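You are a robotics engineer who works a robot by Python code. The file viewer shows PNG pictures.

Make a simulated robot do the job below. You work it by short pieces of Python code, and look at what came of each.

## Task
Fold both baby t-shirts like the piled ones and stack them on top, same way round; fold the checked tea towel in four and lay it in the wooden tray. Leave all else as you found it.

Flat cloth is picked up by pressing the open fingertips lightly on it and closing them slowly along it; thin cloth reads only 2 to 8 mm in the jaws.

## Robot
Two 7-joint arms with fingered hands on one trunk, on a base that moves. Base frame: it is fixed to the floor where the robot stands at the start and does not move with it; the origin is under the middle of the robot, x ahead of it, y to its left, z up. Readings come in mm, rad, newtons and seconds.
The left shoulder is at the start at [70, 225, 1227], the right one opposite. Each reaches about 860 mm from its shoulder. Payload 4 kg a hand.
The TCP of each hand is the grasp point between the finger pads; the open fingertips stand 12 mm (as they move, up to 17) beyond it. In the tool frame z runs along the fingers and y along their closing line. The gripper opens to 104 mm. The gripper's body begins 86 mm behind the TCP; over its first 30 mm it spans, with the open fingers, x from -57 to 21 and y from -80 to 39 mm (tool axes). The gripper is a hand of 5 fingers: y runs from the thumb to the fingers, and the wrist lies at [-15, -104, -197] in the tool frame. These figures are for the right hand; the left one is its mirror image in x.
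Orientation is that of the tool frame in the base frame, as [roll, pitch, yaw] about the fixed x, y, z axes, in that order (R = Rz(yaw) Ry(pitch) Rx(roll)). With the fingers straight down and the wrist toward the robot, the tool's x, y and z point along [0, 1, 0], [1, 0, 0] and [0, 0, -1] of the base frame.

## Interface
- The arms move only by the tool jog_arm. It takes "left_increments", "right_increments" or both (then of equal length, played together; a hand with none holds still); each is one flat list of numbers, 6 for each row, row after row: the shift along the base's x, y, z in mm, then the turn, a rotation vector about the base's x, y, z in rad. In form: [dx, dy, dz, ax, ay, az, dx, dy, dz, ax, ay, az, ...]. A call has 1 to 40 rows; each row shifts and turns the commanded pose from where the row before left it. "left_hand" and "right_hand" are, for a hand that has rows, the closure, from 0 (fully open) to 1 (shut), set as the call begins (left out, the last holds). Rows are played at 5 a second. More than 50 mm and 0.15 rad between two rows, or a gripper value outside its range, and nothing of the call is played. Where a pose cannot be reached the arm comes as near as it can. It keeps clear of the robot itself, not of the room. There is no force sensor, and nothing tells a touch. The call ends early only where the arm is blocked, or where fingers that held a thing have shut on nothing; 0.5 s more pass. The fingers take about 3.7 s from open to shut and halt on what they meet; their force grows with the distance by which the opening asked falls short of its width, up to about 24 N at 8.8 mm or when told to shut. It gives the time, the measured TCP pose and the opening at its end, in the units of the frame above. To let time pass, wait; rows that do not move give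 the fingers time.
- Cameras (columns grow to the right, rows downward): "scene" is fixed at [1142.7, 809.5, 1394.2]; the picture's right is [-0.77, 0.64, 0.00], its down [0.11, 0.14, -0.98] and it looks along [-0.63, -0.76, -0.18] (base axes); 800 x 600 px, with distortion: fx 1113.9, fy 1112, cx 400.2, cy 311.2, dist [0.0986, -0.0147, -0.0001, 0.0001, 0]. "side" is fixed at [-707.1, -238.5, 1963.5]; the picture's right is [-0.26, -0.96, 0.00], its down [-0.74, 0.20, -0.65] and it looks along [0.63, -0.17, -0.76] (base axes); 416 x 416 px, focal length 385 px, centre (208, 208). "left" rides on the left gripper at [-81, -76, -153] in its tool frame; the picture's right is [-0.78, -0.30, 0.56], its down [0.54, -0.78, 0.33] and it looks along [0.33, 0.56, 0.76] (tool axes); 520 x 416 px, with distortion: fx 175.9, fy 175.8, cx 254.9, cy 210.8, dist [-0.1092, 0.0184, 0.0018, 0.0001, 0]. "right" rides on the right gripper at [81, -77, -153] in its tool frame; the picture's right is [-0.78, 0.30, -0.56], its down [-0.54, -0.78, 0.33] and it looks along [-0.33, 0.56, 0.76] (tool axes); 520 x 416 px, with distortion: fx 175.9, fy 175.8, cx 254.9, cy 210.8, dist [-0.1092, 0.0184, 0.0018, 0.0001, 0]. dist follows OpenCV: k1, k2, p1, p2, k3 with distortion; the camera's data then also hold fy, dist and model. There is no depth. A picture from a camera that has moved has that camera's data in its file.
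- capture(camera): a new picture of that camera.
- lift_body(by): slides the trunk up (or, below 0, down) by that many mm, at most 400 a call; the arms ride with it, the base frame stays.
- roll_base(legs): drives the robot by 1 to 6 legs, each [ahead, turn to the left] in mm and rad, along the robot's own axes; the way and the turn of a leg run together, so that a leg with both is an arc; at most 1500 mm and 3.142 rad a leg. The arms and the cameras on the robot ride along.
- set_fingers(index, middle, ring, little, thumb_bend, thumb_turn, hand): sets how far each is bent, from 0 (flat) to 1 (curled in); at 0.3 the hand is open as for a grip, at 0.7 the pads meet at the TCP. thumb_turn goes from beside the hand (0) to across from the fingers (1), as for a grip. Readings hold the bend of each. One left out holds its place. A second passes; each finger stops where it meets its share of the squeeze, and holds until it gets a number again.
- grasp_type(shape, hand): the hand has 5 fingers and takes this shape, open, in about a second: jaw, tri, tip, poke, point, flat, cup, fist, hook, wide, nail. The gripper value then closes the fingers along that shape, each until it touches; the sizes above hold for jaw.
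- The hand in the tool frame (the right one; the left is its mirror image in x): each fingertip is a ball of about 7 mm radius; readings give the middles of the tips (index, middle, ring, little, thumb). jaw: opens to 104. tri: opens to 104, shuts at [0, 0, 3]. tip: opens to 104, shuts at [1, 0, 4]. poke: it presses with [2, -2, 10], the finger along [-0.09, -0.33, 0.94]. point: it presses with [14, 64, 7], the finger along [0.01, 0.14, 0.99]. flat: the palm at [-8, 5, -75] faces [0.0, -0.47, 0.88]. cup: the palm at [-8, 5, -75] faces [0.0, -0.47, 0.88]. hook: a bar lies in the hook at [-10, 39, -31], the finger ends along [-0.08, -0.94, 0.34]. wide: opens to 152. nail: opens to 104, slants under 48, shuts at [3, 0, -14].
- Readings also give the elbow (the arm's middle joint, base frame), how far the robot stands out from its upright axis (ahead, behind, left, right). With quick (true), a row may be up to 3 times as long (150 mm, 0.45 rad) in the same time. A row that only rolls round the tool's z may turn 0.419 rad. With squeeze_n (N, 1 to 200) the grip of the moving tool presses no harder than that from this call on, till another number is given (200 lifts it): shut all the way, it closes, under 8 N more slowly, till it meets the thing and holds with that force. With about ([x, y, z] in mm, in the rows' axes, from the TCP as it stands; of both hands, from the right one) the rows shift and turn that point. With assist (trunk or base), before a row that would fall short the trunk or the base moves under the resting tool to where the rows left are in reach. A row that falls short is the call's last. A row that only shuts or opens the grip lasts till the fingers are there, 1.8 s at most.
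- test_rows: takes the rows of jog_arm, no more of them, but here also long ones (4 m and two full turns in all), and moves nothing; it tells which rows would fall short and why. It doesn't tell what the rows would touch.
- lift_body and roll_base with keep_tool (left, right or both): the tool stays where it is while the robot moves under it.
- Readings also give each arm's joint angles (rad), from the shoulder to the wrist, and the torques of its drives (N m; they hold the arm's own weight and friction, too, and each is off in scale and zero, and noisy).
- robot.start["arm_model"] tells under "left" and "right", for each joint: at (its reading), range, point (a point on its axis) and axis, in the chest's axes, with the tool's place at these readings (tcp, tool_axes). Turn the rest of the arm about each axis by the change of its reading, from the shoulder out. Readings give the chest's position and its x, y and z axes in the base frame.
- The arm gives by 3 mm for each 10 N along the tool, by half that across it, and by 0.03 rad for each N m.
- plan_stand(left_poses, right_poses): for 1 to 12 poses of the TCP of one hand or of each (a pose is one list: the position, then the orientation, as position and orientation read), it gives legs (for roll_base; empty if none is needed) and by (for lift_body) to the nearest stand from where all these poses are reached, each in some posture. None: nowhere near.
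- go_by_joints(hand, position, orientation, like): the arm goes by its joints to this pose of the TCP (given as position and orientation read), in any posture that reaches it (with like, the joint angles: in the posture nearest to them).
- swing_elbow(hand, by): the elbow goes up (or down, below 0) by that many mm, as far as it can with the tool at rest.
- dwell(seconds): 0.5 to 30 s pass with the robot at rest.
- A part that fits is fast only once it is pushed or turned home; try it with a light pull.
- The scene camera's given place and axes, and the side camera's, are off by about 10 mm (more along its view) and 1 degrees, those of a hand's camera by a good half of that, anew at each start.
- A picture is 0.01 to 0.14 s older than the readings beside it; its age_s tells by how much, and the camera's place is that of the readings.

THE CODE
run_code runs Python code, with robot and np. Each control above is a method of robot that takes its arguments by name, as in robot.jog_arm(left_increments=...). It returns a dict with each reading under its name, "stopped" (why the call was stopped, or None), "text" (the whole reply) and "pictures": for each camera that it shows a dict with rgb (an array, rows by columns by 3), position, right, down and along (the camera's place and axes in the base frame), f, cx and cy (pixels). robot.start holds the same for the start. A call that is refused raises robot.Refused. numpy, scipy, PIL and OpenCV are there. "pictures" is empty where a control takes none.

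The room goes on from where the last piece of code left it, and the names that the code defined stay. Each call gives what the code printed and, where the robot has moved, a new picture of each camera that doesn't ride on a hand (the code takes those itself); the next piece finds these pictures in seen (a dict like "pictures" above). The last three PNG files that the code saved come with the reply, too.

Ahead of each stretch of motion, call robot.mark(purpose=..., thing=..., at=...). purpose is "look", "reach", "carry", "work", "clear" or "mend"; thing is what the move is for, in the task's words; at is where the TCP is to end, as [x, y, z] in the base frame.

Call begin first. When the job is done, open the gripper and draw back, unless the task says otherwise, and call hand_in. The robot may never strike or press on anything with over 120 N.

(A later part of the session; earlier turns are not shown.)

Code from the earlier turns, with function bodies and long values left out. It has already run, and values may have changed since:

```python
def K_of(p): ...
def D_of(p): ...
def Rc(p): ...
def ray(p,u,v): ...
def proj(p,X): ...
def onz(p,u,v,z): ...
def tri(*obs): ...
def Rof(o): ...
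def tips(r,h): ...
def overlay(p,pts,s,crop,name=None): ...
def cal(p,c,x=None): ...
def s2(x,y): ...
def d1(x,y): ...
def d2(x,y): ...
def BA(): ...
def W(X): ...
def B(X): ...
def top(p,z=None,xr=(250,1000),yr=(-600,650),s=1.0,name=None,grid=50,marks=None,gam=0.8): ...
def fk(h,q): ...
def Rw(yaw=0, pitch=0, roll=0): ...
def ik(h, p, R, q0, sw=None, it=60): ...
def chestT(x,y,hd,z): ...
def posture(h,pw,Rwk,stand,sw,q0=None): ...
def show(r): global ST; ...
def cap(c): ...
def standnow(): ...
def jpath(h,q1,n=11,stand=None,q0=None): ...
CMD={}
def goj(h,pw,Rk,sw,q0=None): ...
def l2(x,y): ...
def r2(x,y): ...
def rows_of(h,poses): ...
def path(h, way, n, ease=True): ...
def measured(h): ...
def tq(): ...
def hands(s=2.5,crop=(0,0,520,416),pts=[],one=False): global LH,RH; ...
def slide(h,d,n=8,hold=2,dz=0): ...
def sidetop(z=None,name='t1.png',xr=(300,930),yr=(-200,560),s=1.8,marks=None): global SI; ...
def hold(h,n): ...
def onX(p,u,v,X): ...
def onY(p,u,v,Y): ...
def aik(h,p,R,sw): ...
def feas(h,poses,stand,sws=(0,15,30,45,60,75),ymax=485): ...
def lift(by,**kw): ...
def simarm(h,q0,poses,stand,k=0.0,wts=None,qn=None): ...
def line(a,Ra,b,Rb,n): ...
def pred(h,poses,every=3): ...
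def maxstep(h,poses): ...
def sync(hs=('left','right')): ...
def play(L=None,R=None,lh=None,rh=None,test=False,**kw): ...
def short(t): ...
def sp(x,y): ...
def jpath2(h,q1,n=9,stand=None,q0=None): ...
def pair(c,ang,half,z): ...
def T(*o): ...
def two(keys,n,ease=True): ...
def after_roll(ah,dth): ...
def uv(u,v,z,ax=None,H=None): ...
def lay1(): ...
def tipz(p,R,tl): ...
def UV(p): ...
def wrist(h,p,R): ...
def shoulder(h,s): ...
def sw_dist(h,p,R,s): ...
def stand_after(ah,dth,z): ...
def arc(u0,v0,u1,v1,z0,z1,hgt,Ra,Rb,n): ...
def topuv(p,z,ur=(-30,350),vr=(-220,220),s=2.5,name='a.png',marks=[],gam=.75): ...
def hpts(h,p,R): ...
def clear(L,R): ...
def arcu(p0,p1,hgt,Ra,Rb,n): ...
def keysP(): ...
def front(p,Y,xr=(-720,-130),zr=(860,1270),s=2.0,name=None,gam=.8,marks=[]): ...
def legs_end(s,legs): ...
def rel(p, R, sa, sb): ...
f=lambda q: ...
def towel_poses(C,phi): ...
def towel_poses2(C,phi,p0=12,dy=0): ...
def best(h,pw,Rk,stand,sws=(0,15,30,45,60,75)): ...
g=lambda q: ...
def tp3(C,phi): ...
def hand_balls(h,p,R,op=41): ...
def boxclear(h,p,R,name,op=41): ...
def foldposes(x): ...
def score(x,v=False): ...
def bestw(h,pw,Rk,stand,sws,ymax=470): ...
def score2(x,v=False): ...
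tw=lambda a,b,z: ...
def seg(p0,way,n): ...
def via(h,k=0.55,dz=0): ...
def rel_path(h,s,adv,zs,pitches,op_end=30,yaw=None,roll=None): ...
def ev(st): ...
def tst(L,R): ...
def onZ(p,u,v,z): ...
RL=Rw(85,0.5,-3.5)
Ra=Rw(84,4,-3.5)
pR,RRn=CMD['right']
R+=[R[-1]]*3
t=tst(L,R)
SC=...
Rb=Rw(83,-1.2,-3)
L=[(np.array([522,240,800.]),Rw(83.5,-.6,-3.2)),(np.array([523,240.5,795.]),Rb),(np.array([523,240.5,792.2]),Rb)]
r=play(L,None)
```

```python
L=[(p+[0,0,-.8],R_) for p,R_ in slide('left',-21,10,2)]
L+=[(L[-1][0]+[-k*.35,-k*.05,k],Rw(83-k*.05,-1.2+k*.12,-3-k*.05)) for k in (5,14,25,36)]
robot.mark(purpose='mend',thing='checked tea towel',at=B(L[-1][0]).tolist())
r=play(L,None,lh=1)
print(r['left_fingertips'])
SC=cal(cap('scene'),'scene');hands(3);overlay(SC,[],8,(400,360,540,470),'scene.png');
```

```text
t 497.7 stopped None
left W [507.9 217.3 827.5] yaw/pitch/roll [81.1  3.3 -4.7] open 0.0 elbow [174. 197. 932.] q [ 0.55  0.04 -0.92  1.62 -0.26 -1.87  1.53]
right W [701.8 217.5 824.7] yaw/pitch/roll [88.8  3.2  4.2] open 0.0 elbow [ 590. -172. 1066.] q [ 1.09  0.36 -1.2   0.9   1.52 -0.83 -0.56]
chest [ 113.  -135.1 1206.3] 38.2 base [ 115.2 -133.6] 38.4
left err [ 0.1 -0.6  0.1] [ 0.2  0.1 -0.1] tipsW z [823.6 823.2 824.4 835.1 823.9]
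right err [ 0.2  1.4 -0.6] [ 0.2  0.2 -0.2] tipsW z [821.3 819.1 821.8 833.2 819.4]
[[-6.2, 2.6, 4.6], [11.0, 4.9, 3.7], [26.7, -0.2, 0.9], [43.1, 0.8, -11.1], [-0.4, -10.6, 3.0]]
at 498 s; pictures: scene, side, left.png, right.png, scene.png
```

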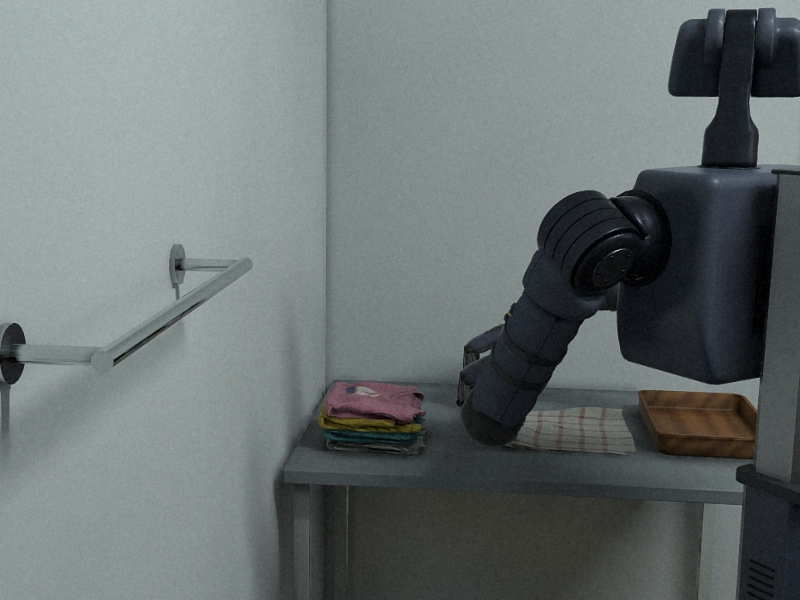

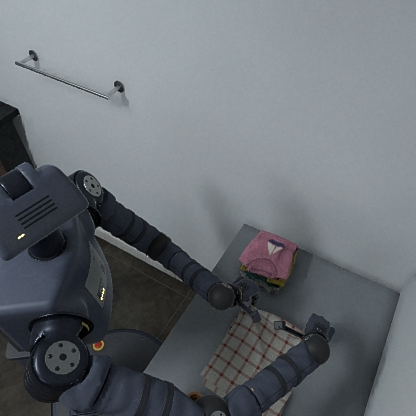

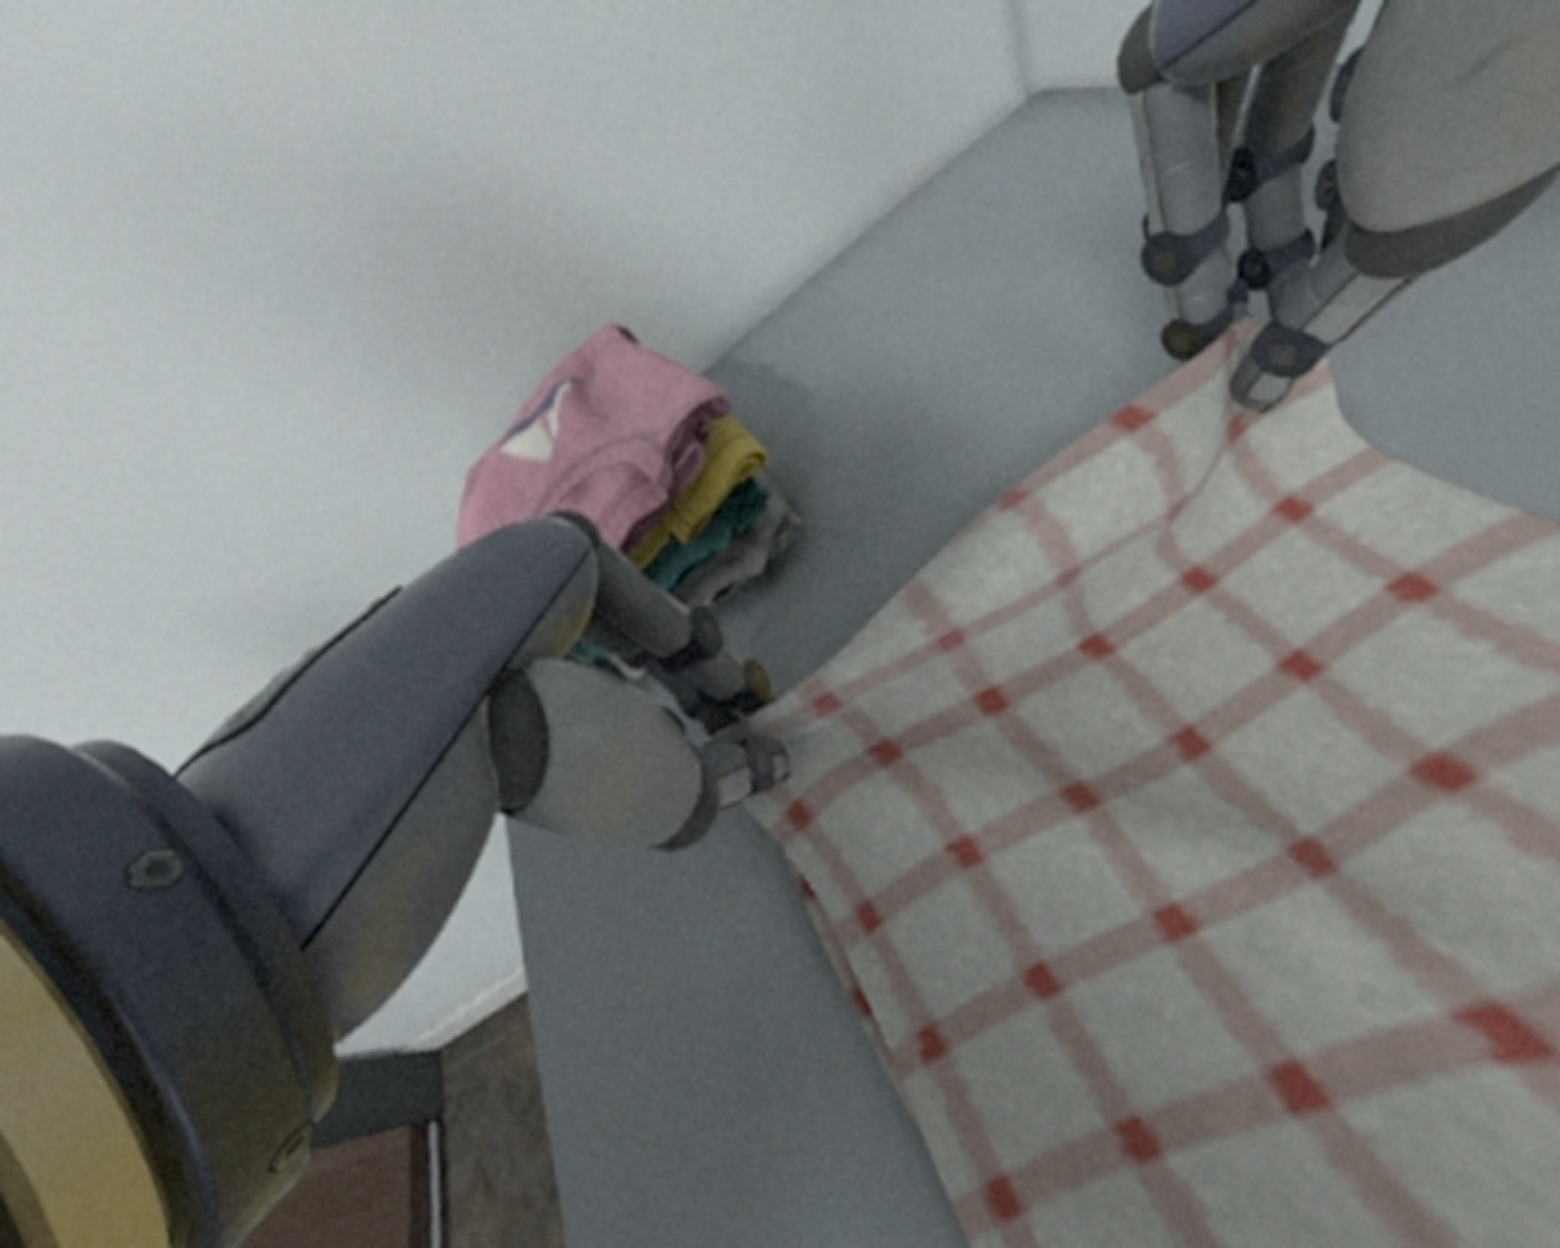

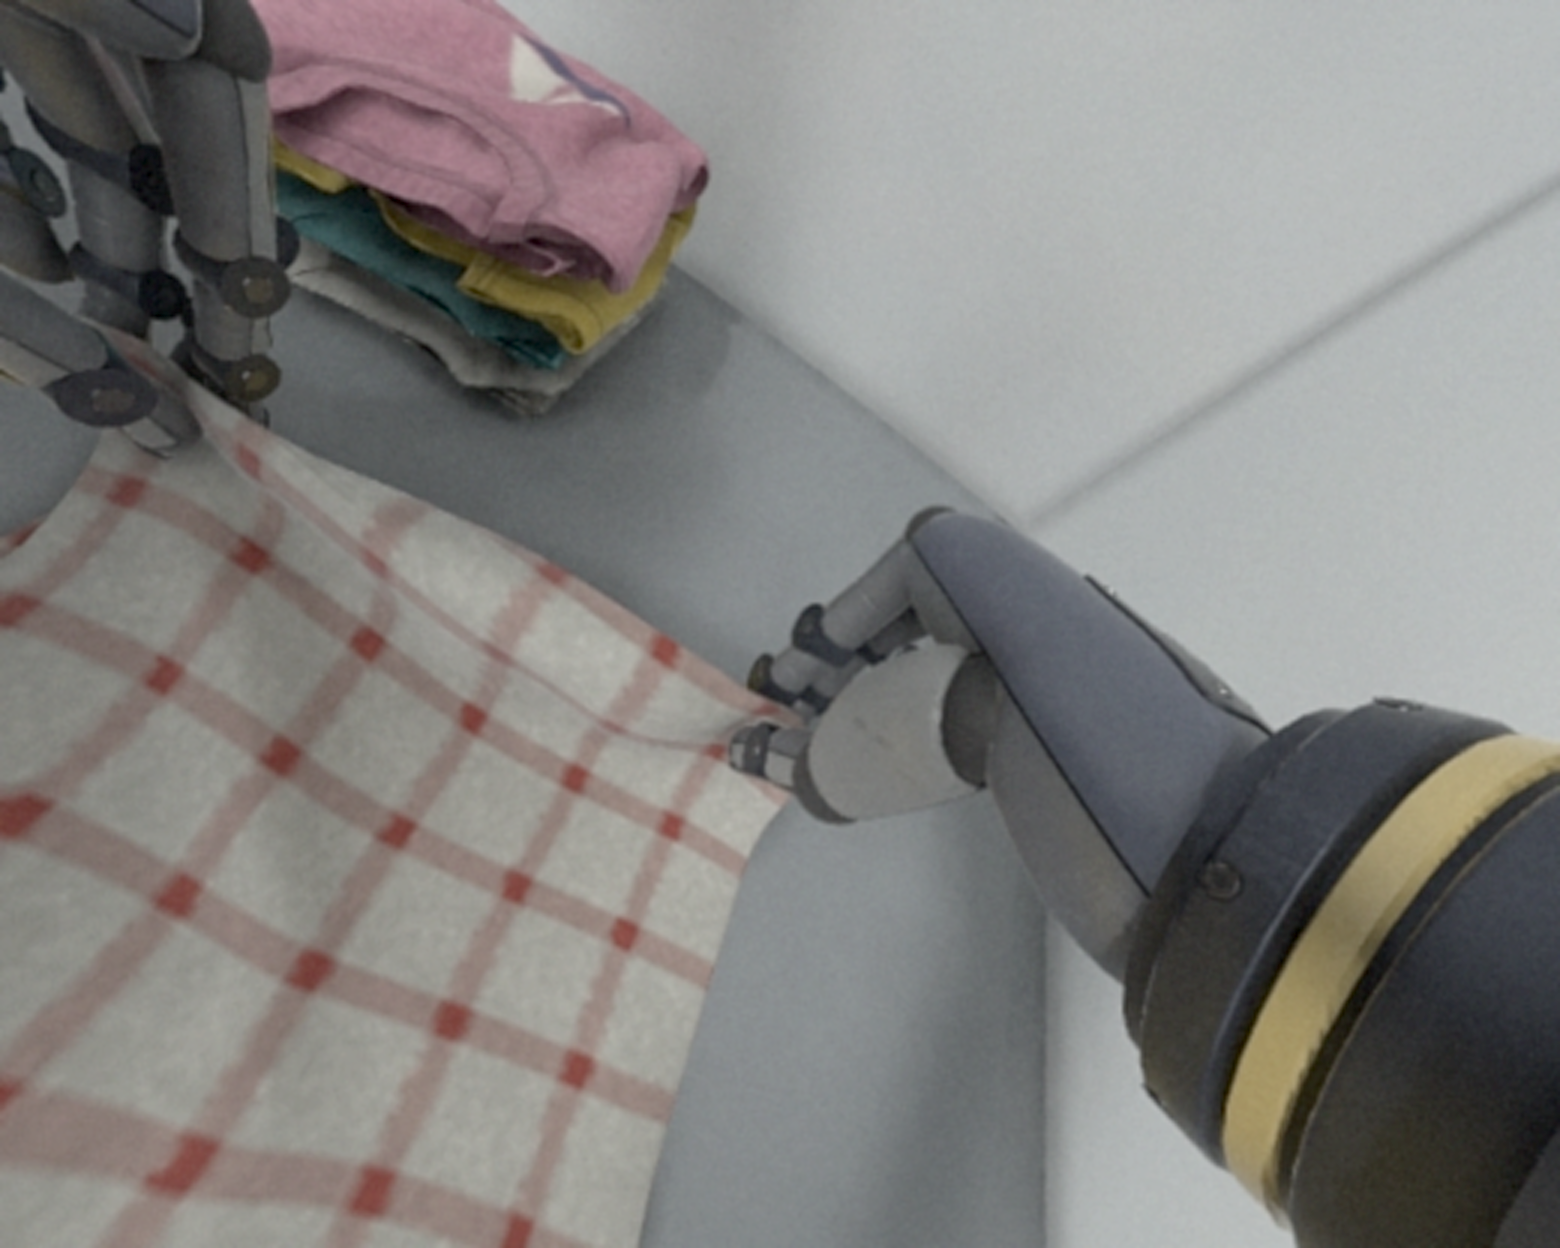

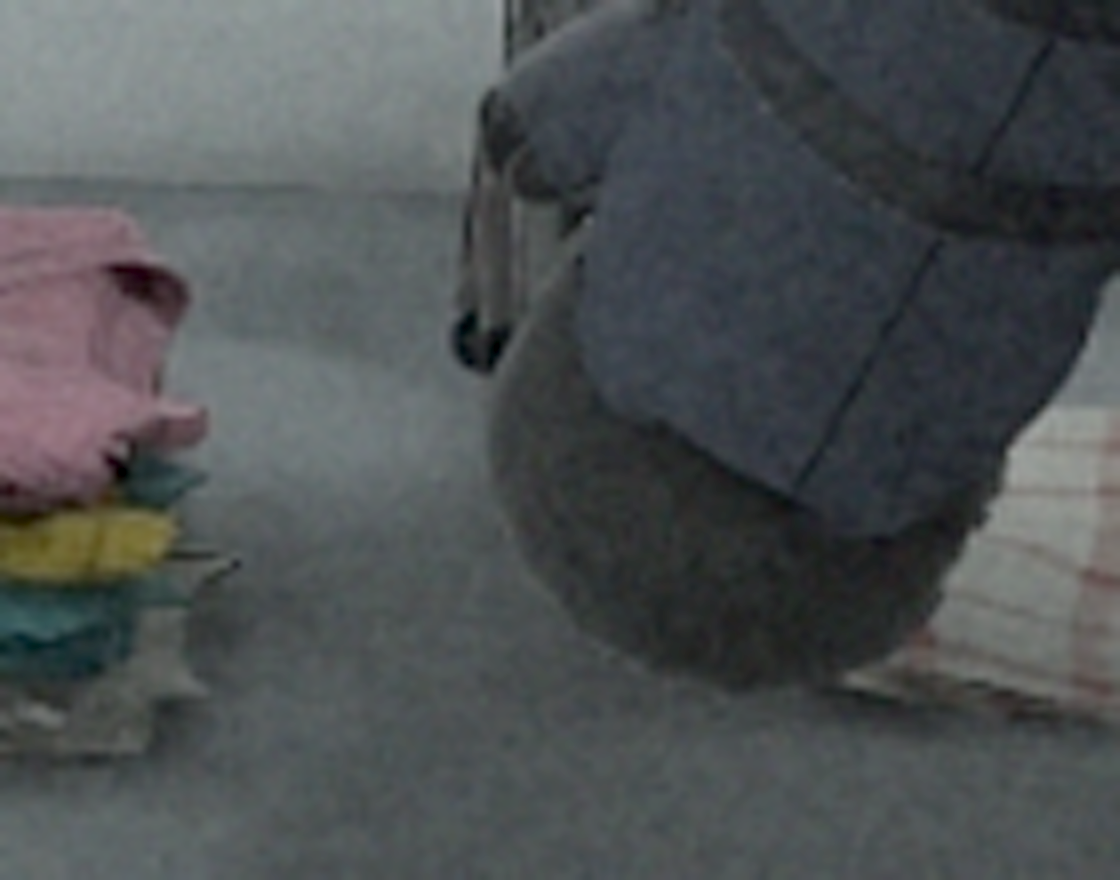

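```python
L=path('left',[((503,205,918),Rw(80,8,-9))],7);R=path('right',[((700,220,918),Rw(89,8,7))],7)
print(clear(L,R));t=tst(L,R);print(t)
if 'every row' in t:
    robot.mark(purpose='work',thing='checked tea towel',at=B(L[-1][0]).tolist())
    r=play(L,R)
    SC=cal(cap('scene'),'scene');hands(2);sidetop(786,'top.png',(420,780),(-100,300),2.5)
```

```text
[ 8. 12. 18. 23. 29. 33. 37.]
every row is in reach

t 499.6 stopped None
left W [503.7 204.6 917.9] yaw/pitch/roll [80.   7.9 -8.8] open 0.0 elbow [189. 178. 932.] q [ 0.55 -0.03 -0.85  1.83 -0.44 -2.01  1.35]
right W [700.5 220.7 917.3] yaw/pitch/roll [88.9  7.9  6.7] open 0.0 elbow [ 608. -193. 1093.] q [ 1.16  0.45 -1.13  1.08  1.55 -0.92 -0.45]
chest [ 113.3 -135.4 1206.3] 38.2 base [ 115.2 -133.6] 38.4
left err [ 0.7 -0.4 -0.1] [-0.1  0.2  0. ] tipsW z [914.7 913.3 912.9 922.3 913.6]
right err [ 0.5  0.7 -0.7] [-0.1 -0.3 -0.1] tipsW z [914.4 911.5 913.4 924.  911.2]
at 500 s; pictures: scene, side, left.png, right.png, top.png
```

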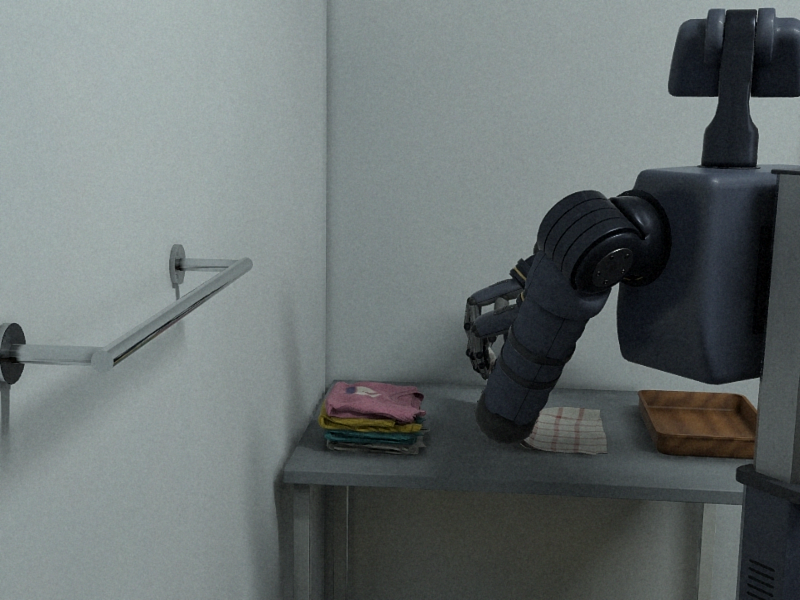

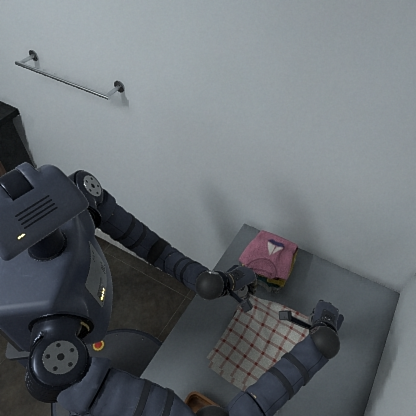

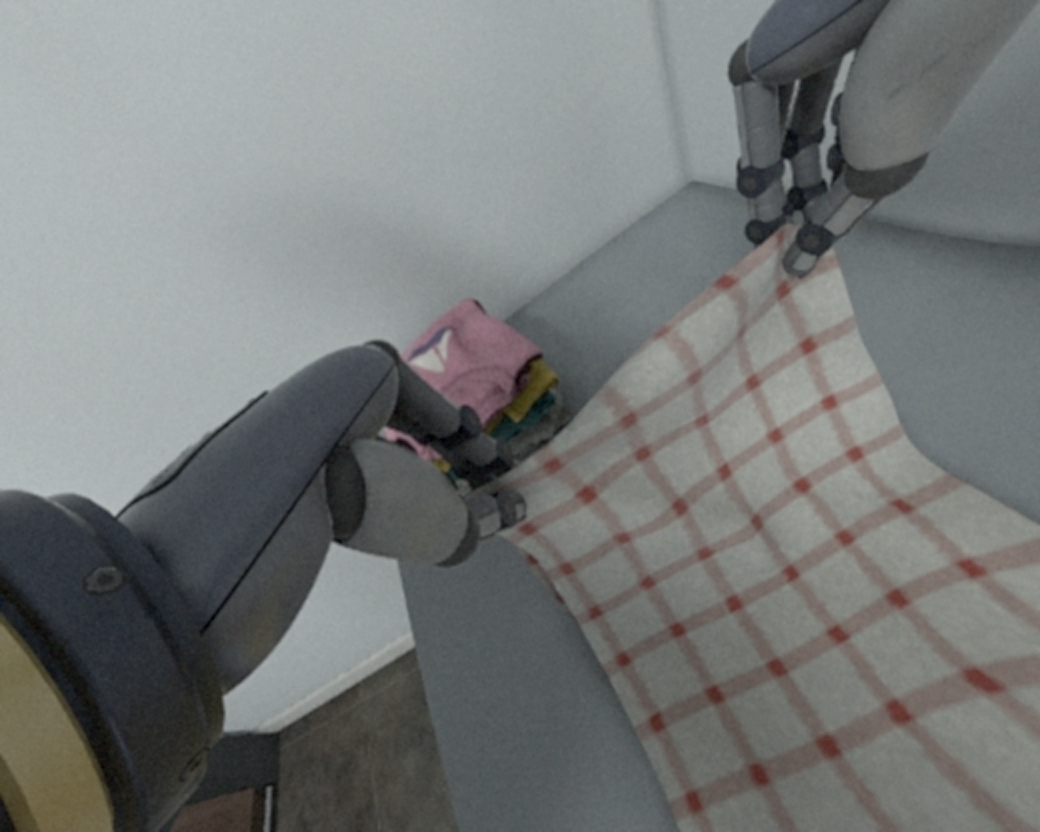

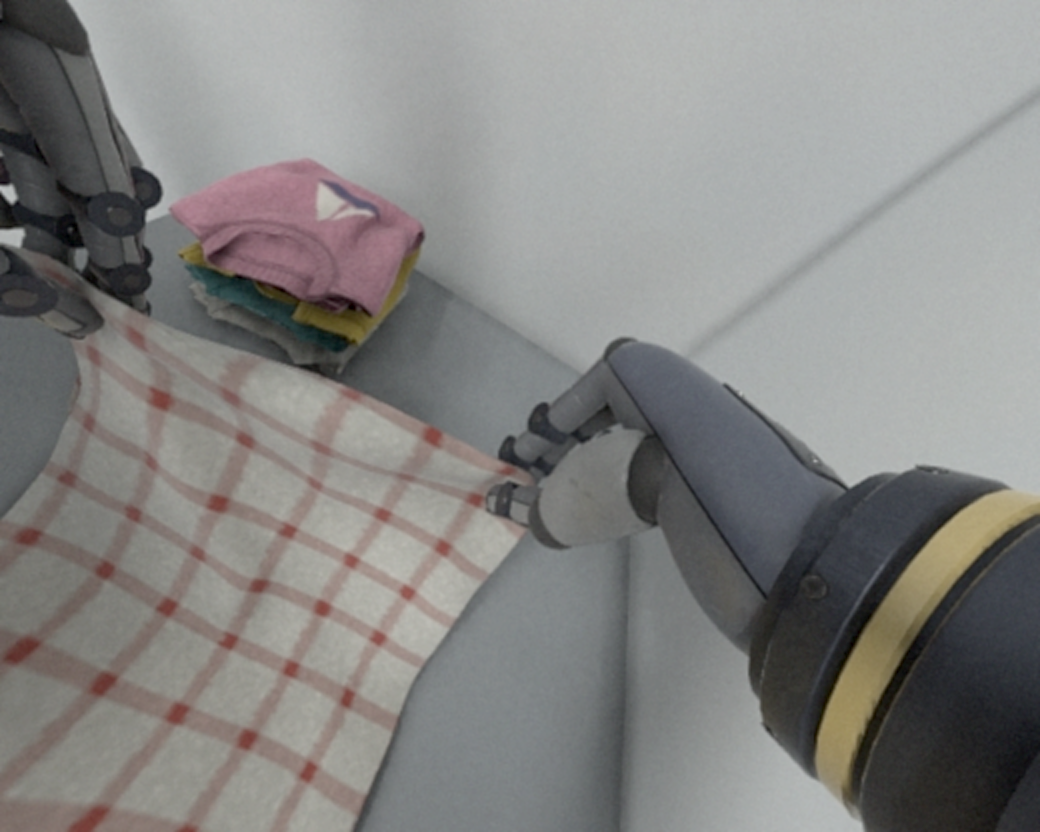

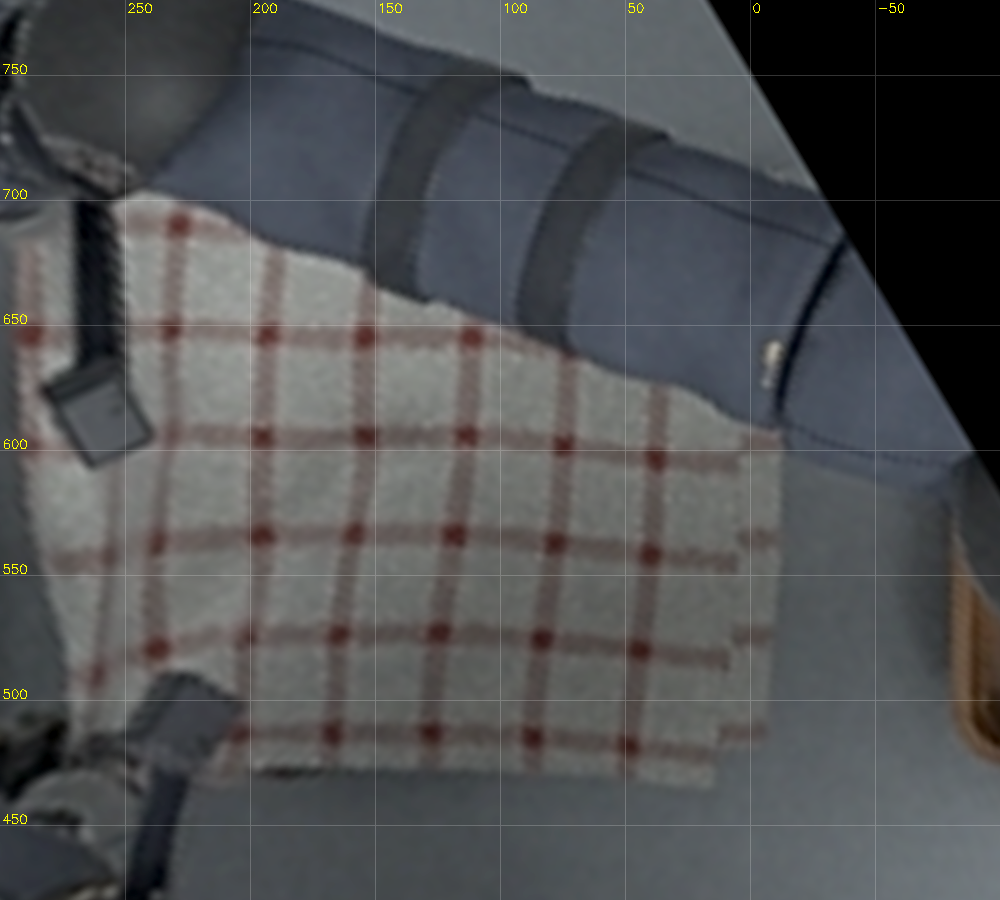

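```python
print(onZ(SC,599.5,408.5,790),onZ(SC,606.5,452,785),onZ(SC,593,454.5,785))
L=path('left',[((498,140,908),Rw(78,12,-13)),((491,82,866),Rw(78,15,-14)),((488,48,808),Rw(78,16,-13))],13)
R=path('right',[((695,137,918),Rw(88,12,9)),((688,60,874),Rw(88,16,9)),((685,20,808),Rw(88,18,8))],13)
print(clear(L,R),maxstep('left',L),maxstep('right',R));pred('left',L,4);t=tst(L,R);print(t)
if 'every row' in t:
    robot.mark(purpose='work',thing='checked tea towel',at=B(L[-1][0]).tolist())
    r=play(L,R)
    SC=cal(cap('scene'),'scene');hands(2);sidetop(790,'top.png',(420,780),(-100,300),2.5)
```

```text
[735.8 -15.5 790. ] [477.4  -3.4 785. ] [460.2  21.1 785. ]
[39. 43. 47. 53. 57. 58. 59. 61. 60. 59. 58. 58. 57.] (np.float64(20.7), np.float64(0.028)) (np.float64(25.6), np.float64(0.02))
    left 3 [499. 150. 911.] E [179. 154. 920.] [ 0.48 -0.07 -0.99  1.87 -0.55 -2.01  1.44]
    left 7 [491.  86. 870.] E [166. 120. 908.] [ 0.38 -0.12 -1.17  1.78 -0.69 -1.98  1.59]
    left 11 [488.  52. 817.] E [155.  96. 901.] [ 0.31 -0.15 -1.25  1.62 -0.74 -1.91  1.73]
    left 12 [488.  48. 808.] E [154.  93. 900.] [ 0.31 -0.16 -1.26  1.59 -0.74 -1.9   1.75]
every row is in reach

t 502.9 stopped None
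left W [488.1  47.3 807.8] yaw/pitch/roll [ 77.9  16.  -12.9] open 0.0 elbow [181. 127. 916.] q [ 0.46 -0.12 -1.4   1.59 -0.54 -2.    1.89]
right W [685.5  21.4 807.1] yaw/pitch/roll [87.9 17.8  8.2] open 0.0 elbow [ 566. -393. 1043.] q [ 0.6   0.94 -0.92  1.48  1.94 -0.65 -0.96]
chest [ 113.  -135.4 1206.6] 38.2 base [ 115.2 -133.6] 38.4
left err [ 0.1 -0.7 -0.2] [ 0.1  0.1 -0.1] tipsW z [805.5 803.3 801.2 809.2 802.1]
right err [ 0.5  1.4 -0.9] [-0.2  0.2 -0. ] tipsW z [804.8 801.7 802.8 812.7 799.4]
at 503 s; pictures: scene, side, left.png, right.png, top.png
```

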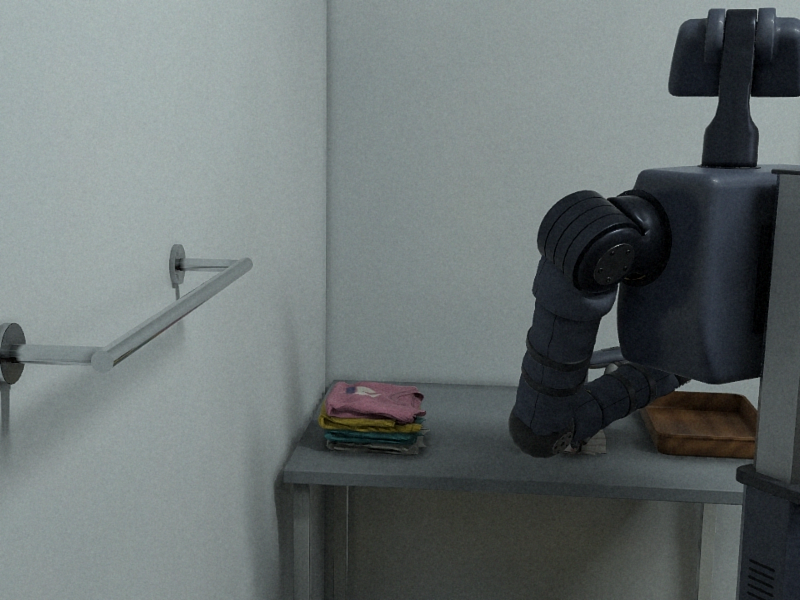

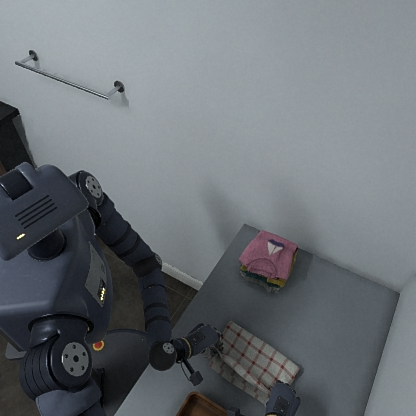

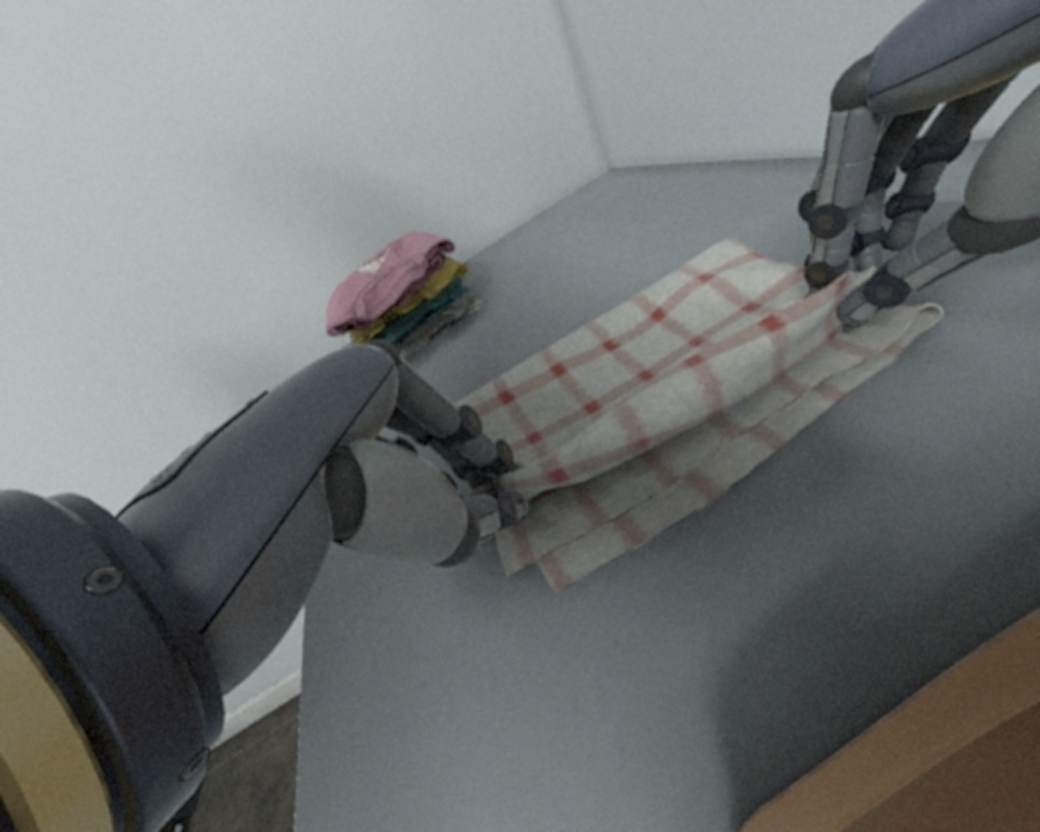

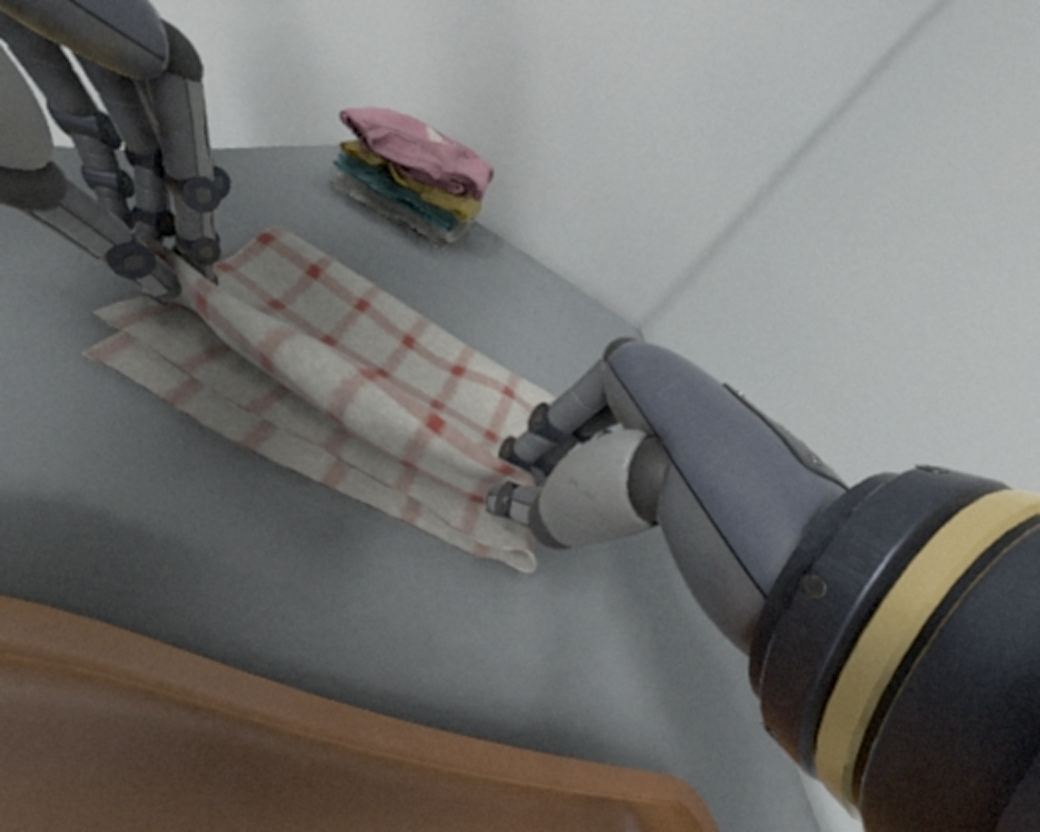

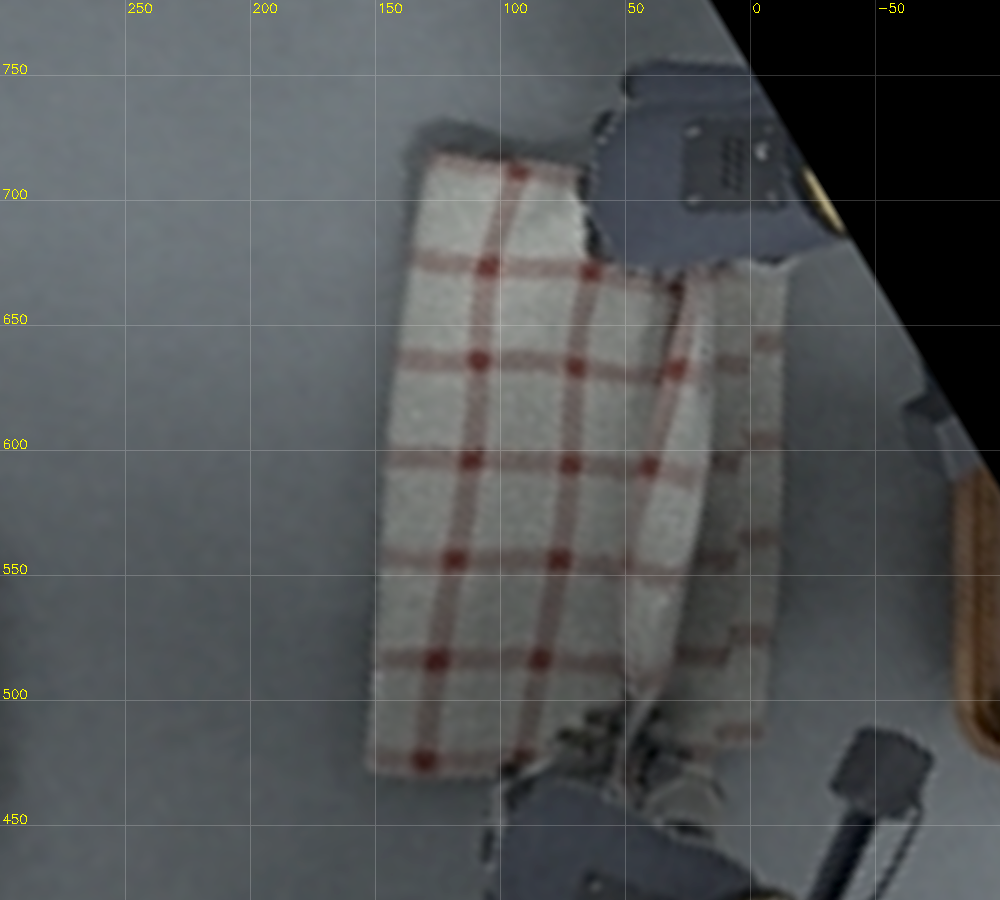

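```python
def brush(h,d,adv,zs,pitches,op_end,yaw,roll):
    p0,R0=CMD[h];f0=p0+R0@np.array([0,5,4.]);o=[]
    for i,(a,z,pt) in enumerate(zip(adv,zs,pitches)):
        op=min(op_end,5.6*(i+.3));R=Rw(yaw,pt,roll);f=f0+np.array(d)*a;f[2]=z
        o.append((f-R@np.array([0,7+op/2,4.]),R))
    return o
dd=np.array([-.09,-1,0])
adv=np.array([0,2,6,12,20,29,38,47,54,58,56]);zs=[805,804.5,804,803.5,803,802.5,802,802,804,818,845];pt=[14,11,8,6,5,5,5,5,5,5,5]
L=brush('left',dd,adv,zs,pt,28,77,-11);R=brush('right',dd,adv*.85,zs,np.array(pt)+[2,2,1,0,0,0,0,0,0,0,0],28,88,7)
print(L[-3][0],R[-3][0],clear(L,R).min(),[round(boxclear('right',*x,'tray',28)) for x in R],[round(boxclear('left',*x,'tray',28)) for x in L]);t=tst(L,R);print(t)
if 'every row' in t:
    robot.mark(purpose='clear',thing='checked tea towel',at=B(L[-1][0]).tolist())
    r=play(L,R,lh=.73,rh=.73)
    SC=cal(cap('scene'),'scene');hands(2);sidetop(790,'top.png',(420,780),(-100,300),2.5)
```

```text
[479.716 -20.981 806.081] [680.266 -41.175 806.125] 45.0 [53, 51, 50, 46, 39, 31, 24, 17, 11, 10, 26] [86, 84, 81, 75, 66, 57, 50, 41, 35, 32, 45]
left hand would fall short: row 5, 6, 7, 8, 9, 10, 11 (row 5: the arm would meet the robot's body; short by 8.0 mm and 0.017 rad; the last pose is in reach with the trunk moved by -50.0 mm; with assist the robot looks for a place from which the rows are in reach)
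at 503 s; pictures: scene, side
```

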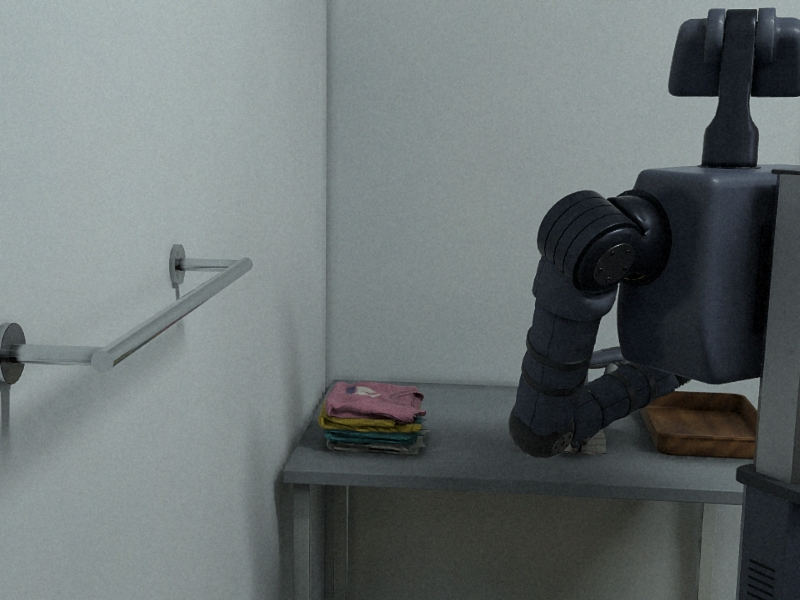

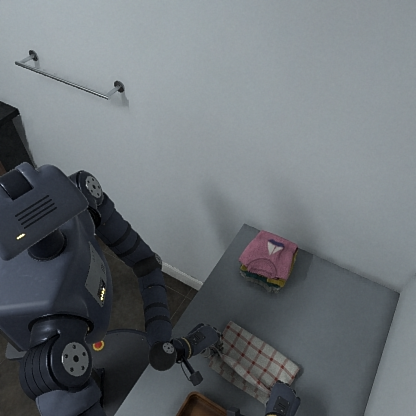

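```python
def brush2(h,d,adv,zs,pitches,op_end,yaws,rolls):
    p0,R0=CMD[h];f0=p0+R0@np.array([0,5,4.]);o=[]
    for i,(a,z,pt,yw,ro) in enumerate(zip(adv,zs,pitches,yaws,rolls)):
        op=min(op_end,5.6*(i+.3));R=Rw(yw,pt,ro);f=f0+np.array(d)*a;f[2]=z
        o.append((f-R@np.array([0,7+op/2,4.]),R))
    return o
for y1,r1,dx in [(66,-14,-.05),(58,-16,0),(50,-16,0),(66,-20,.1)]:
    u=np.clip(np.arange(1,12)/8,0,1)
    L=brush2('left',np.array([dx,-1,0]),adv,zs,pt,28,78+(y1-78)*u,-13+(r1+13)*u)
    print(y1,r1,dx,tst(L,R)[:160])
```

```text
66 -14 -0.05 left hand would fall short: row 11 (row 11: the arm would meet the robot's body; short by 6.0 mm and 0.0 rad; the last pose is in reach with the trunk moved by 
58 -16 0 every row is in reach

50 -16 0 every row is in reach

66 -20 0.1 every row is in reach
at 503 s; pictures: scene, side
```

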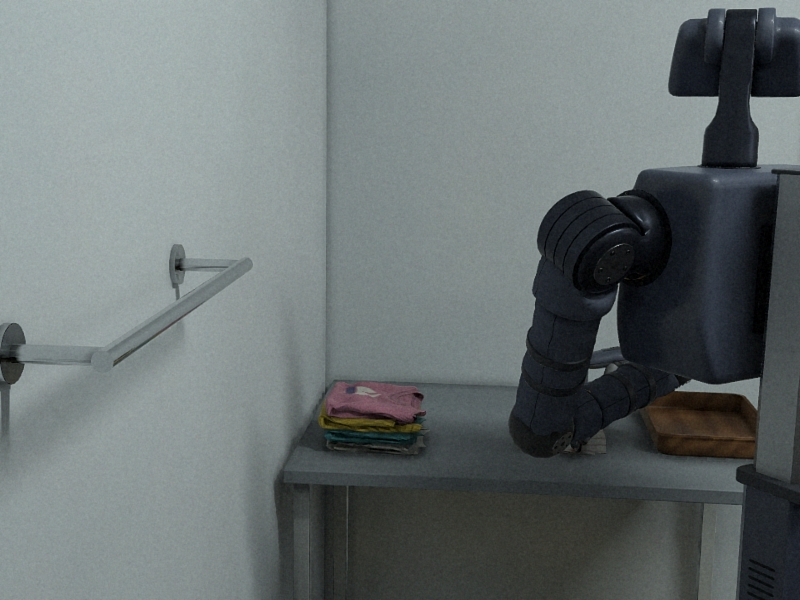

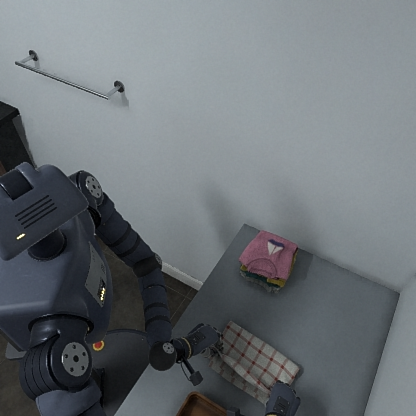

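```python
L=brush2('left',np.array([0,-1,0]),adv,np.array(zs)+1.5,pt,28,78+(59-78)*u,-13+(-15+13)*u)
t=tst(L,R);print(t,clear(L,R).min())
if 'every row' in t:
    robot.mark(purpose='clear',thing='checked tea towel',at=B(L[-1][0]).tolist())
    r=play(L,R,lh=.73,rh=.73)
    SC=cal(cap('scene'),'scene');hands(2);sidetop(790,'top.png',(420,780),(-100,300),2.5)
```

```text
every row is in reach
 60.0
t 505.7 stopped None
left W [478.2 -20.3 848.9] yaw/pitch/roll [ 58.8   4.9 -14.8] open 27.3 elbow [195. 156. 930.] q [ 0.56 -0.08 -1.46  1.86 -0.24 -1.95  1.8 ]
right W [680.8 -41.8 847.1] yaw/pitch/roll [87.8  4.9  6.8] open 27.9 elbow [ 574. -433. 1100.] q [ 0.73  1.15 -1.03  1.69  1.73 -0.76 -0.6 ]
chest [ 113.1 -135.4 1206.6] 38.2 base [ 115.2 -133.6] 38.4
left err [-0.1 -0.2  0.4] [ 0.   0.2 -0.2] tipsW z [848.2 843.6 842.3 851.5 843.7]
right err [ 0.7  1.1 -0. ] [-0.1 -0.2 -0.2] tipsW z [845.8 844.5 844.2 856.7 842. ]
at 506 s; pictures: scene, side, left.png, right.png, top.png
```

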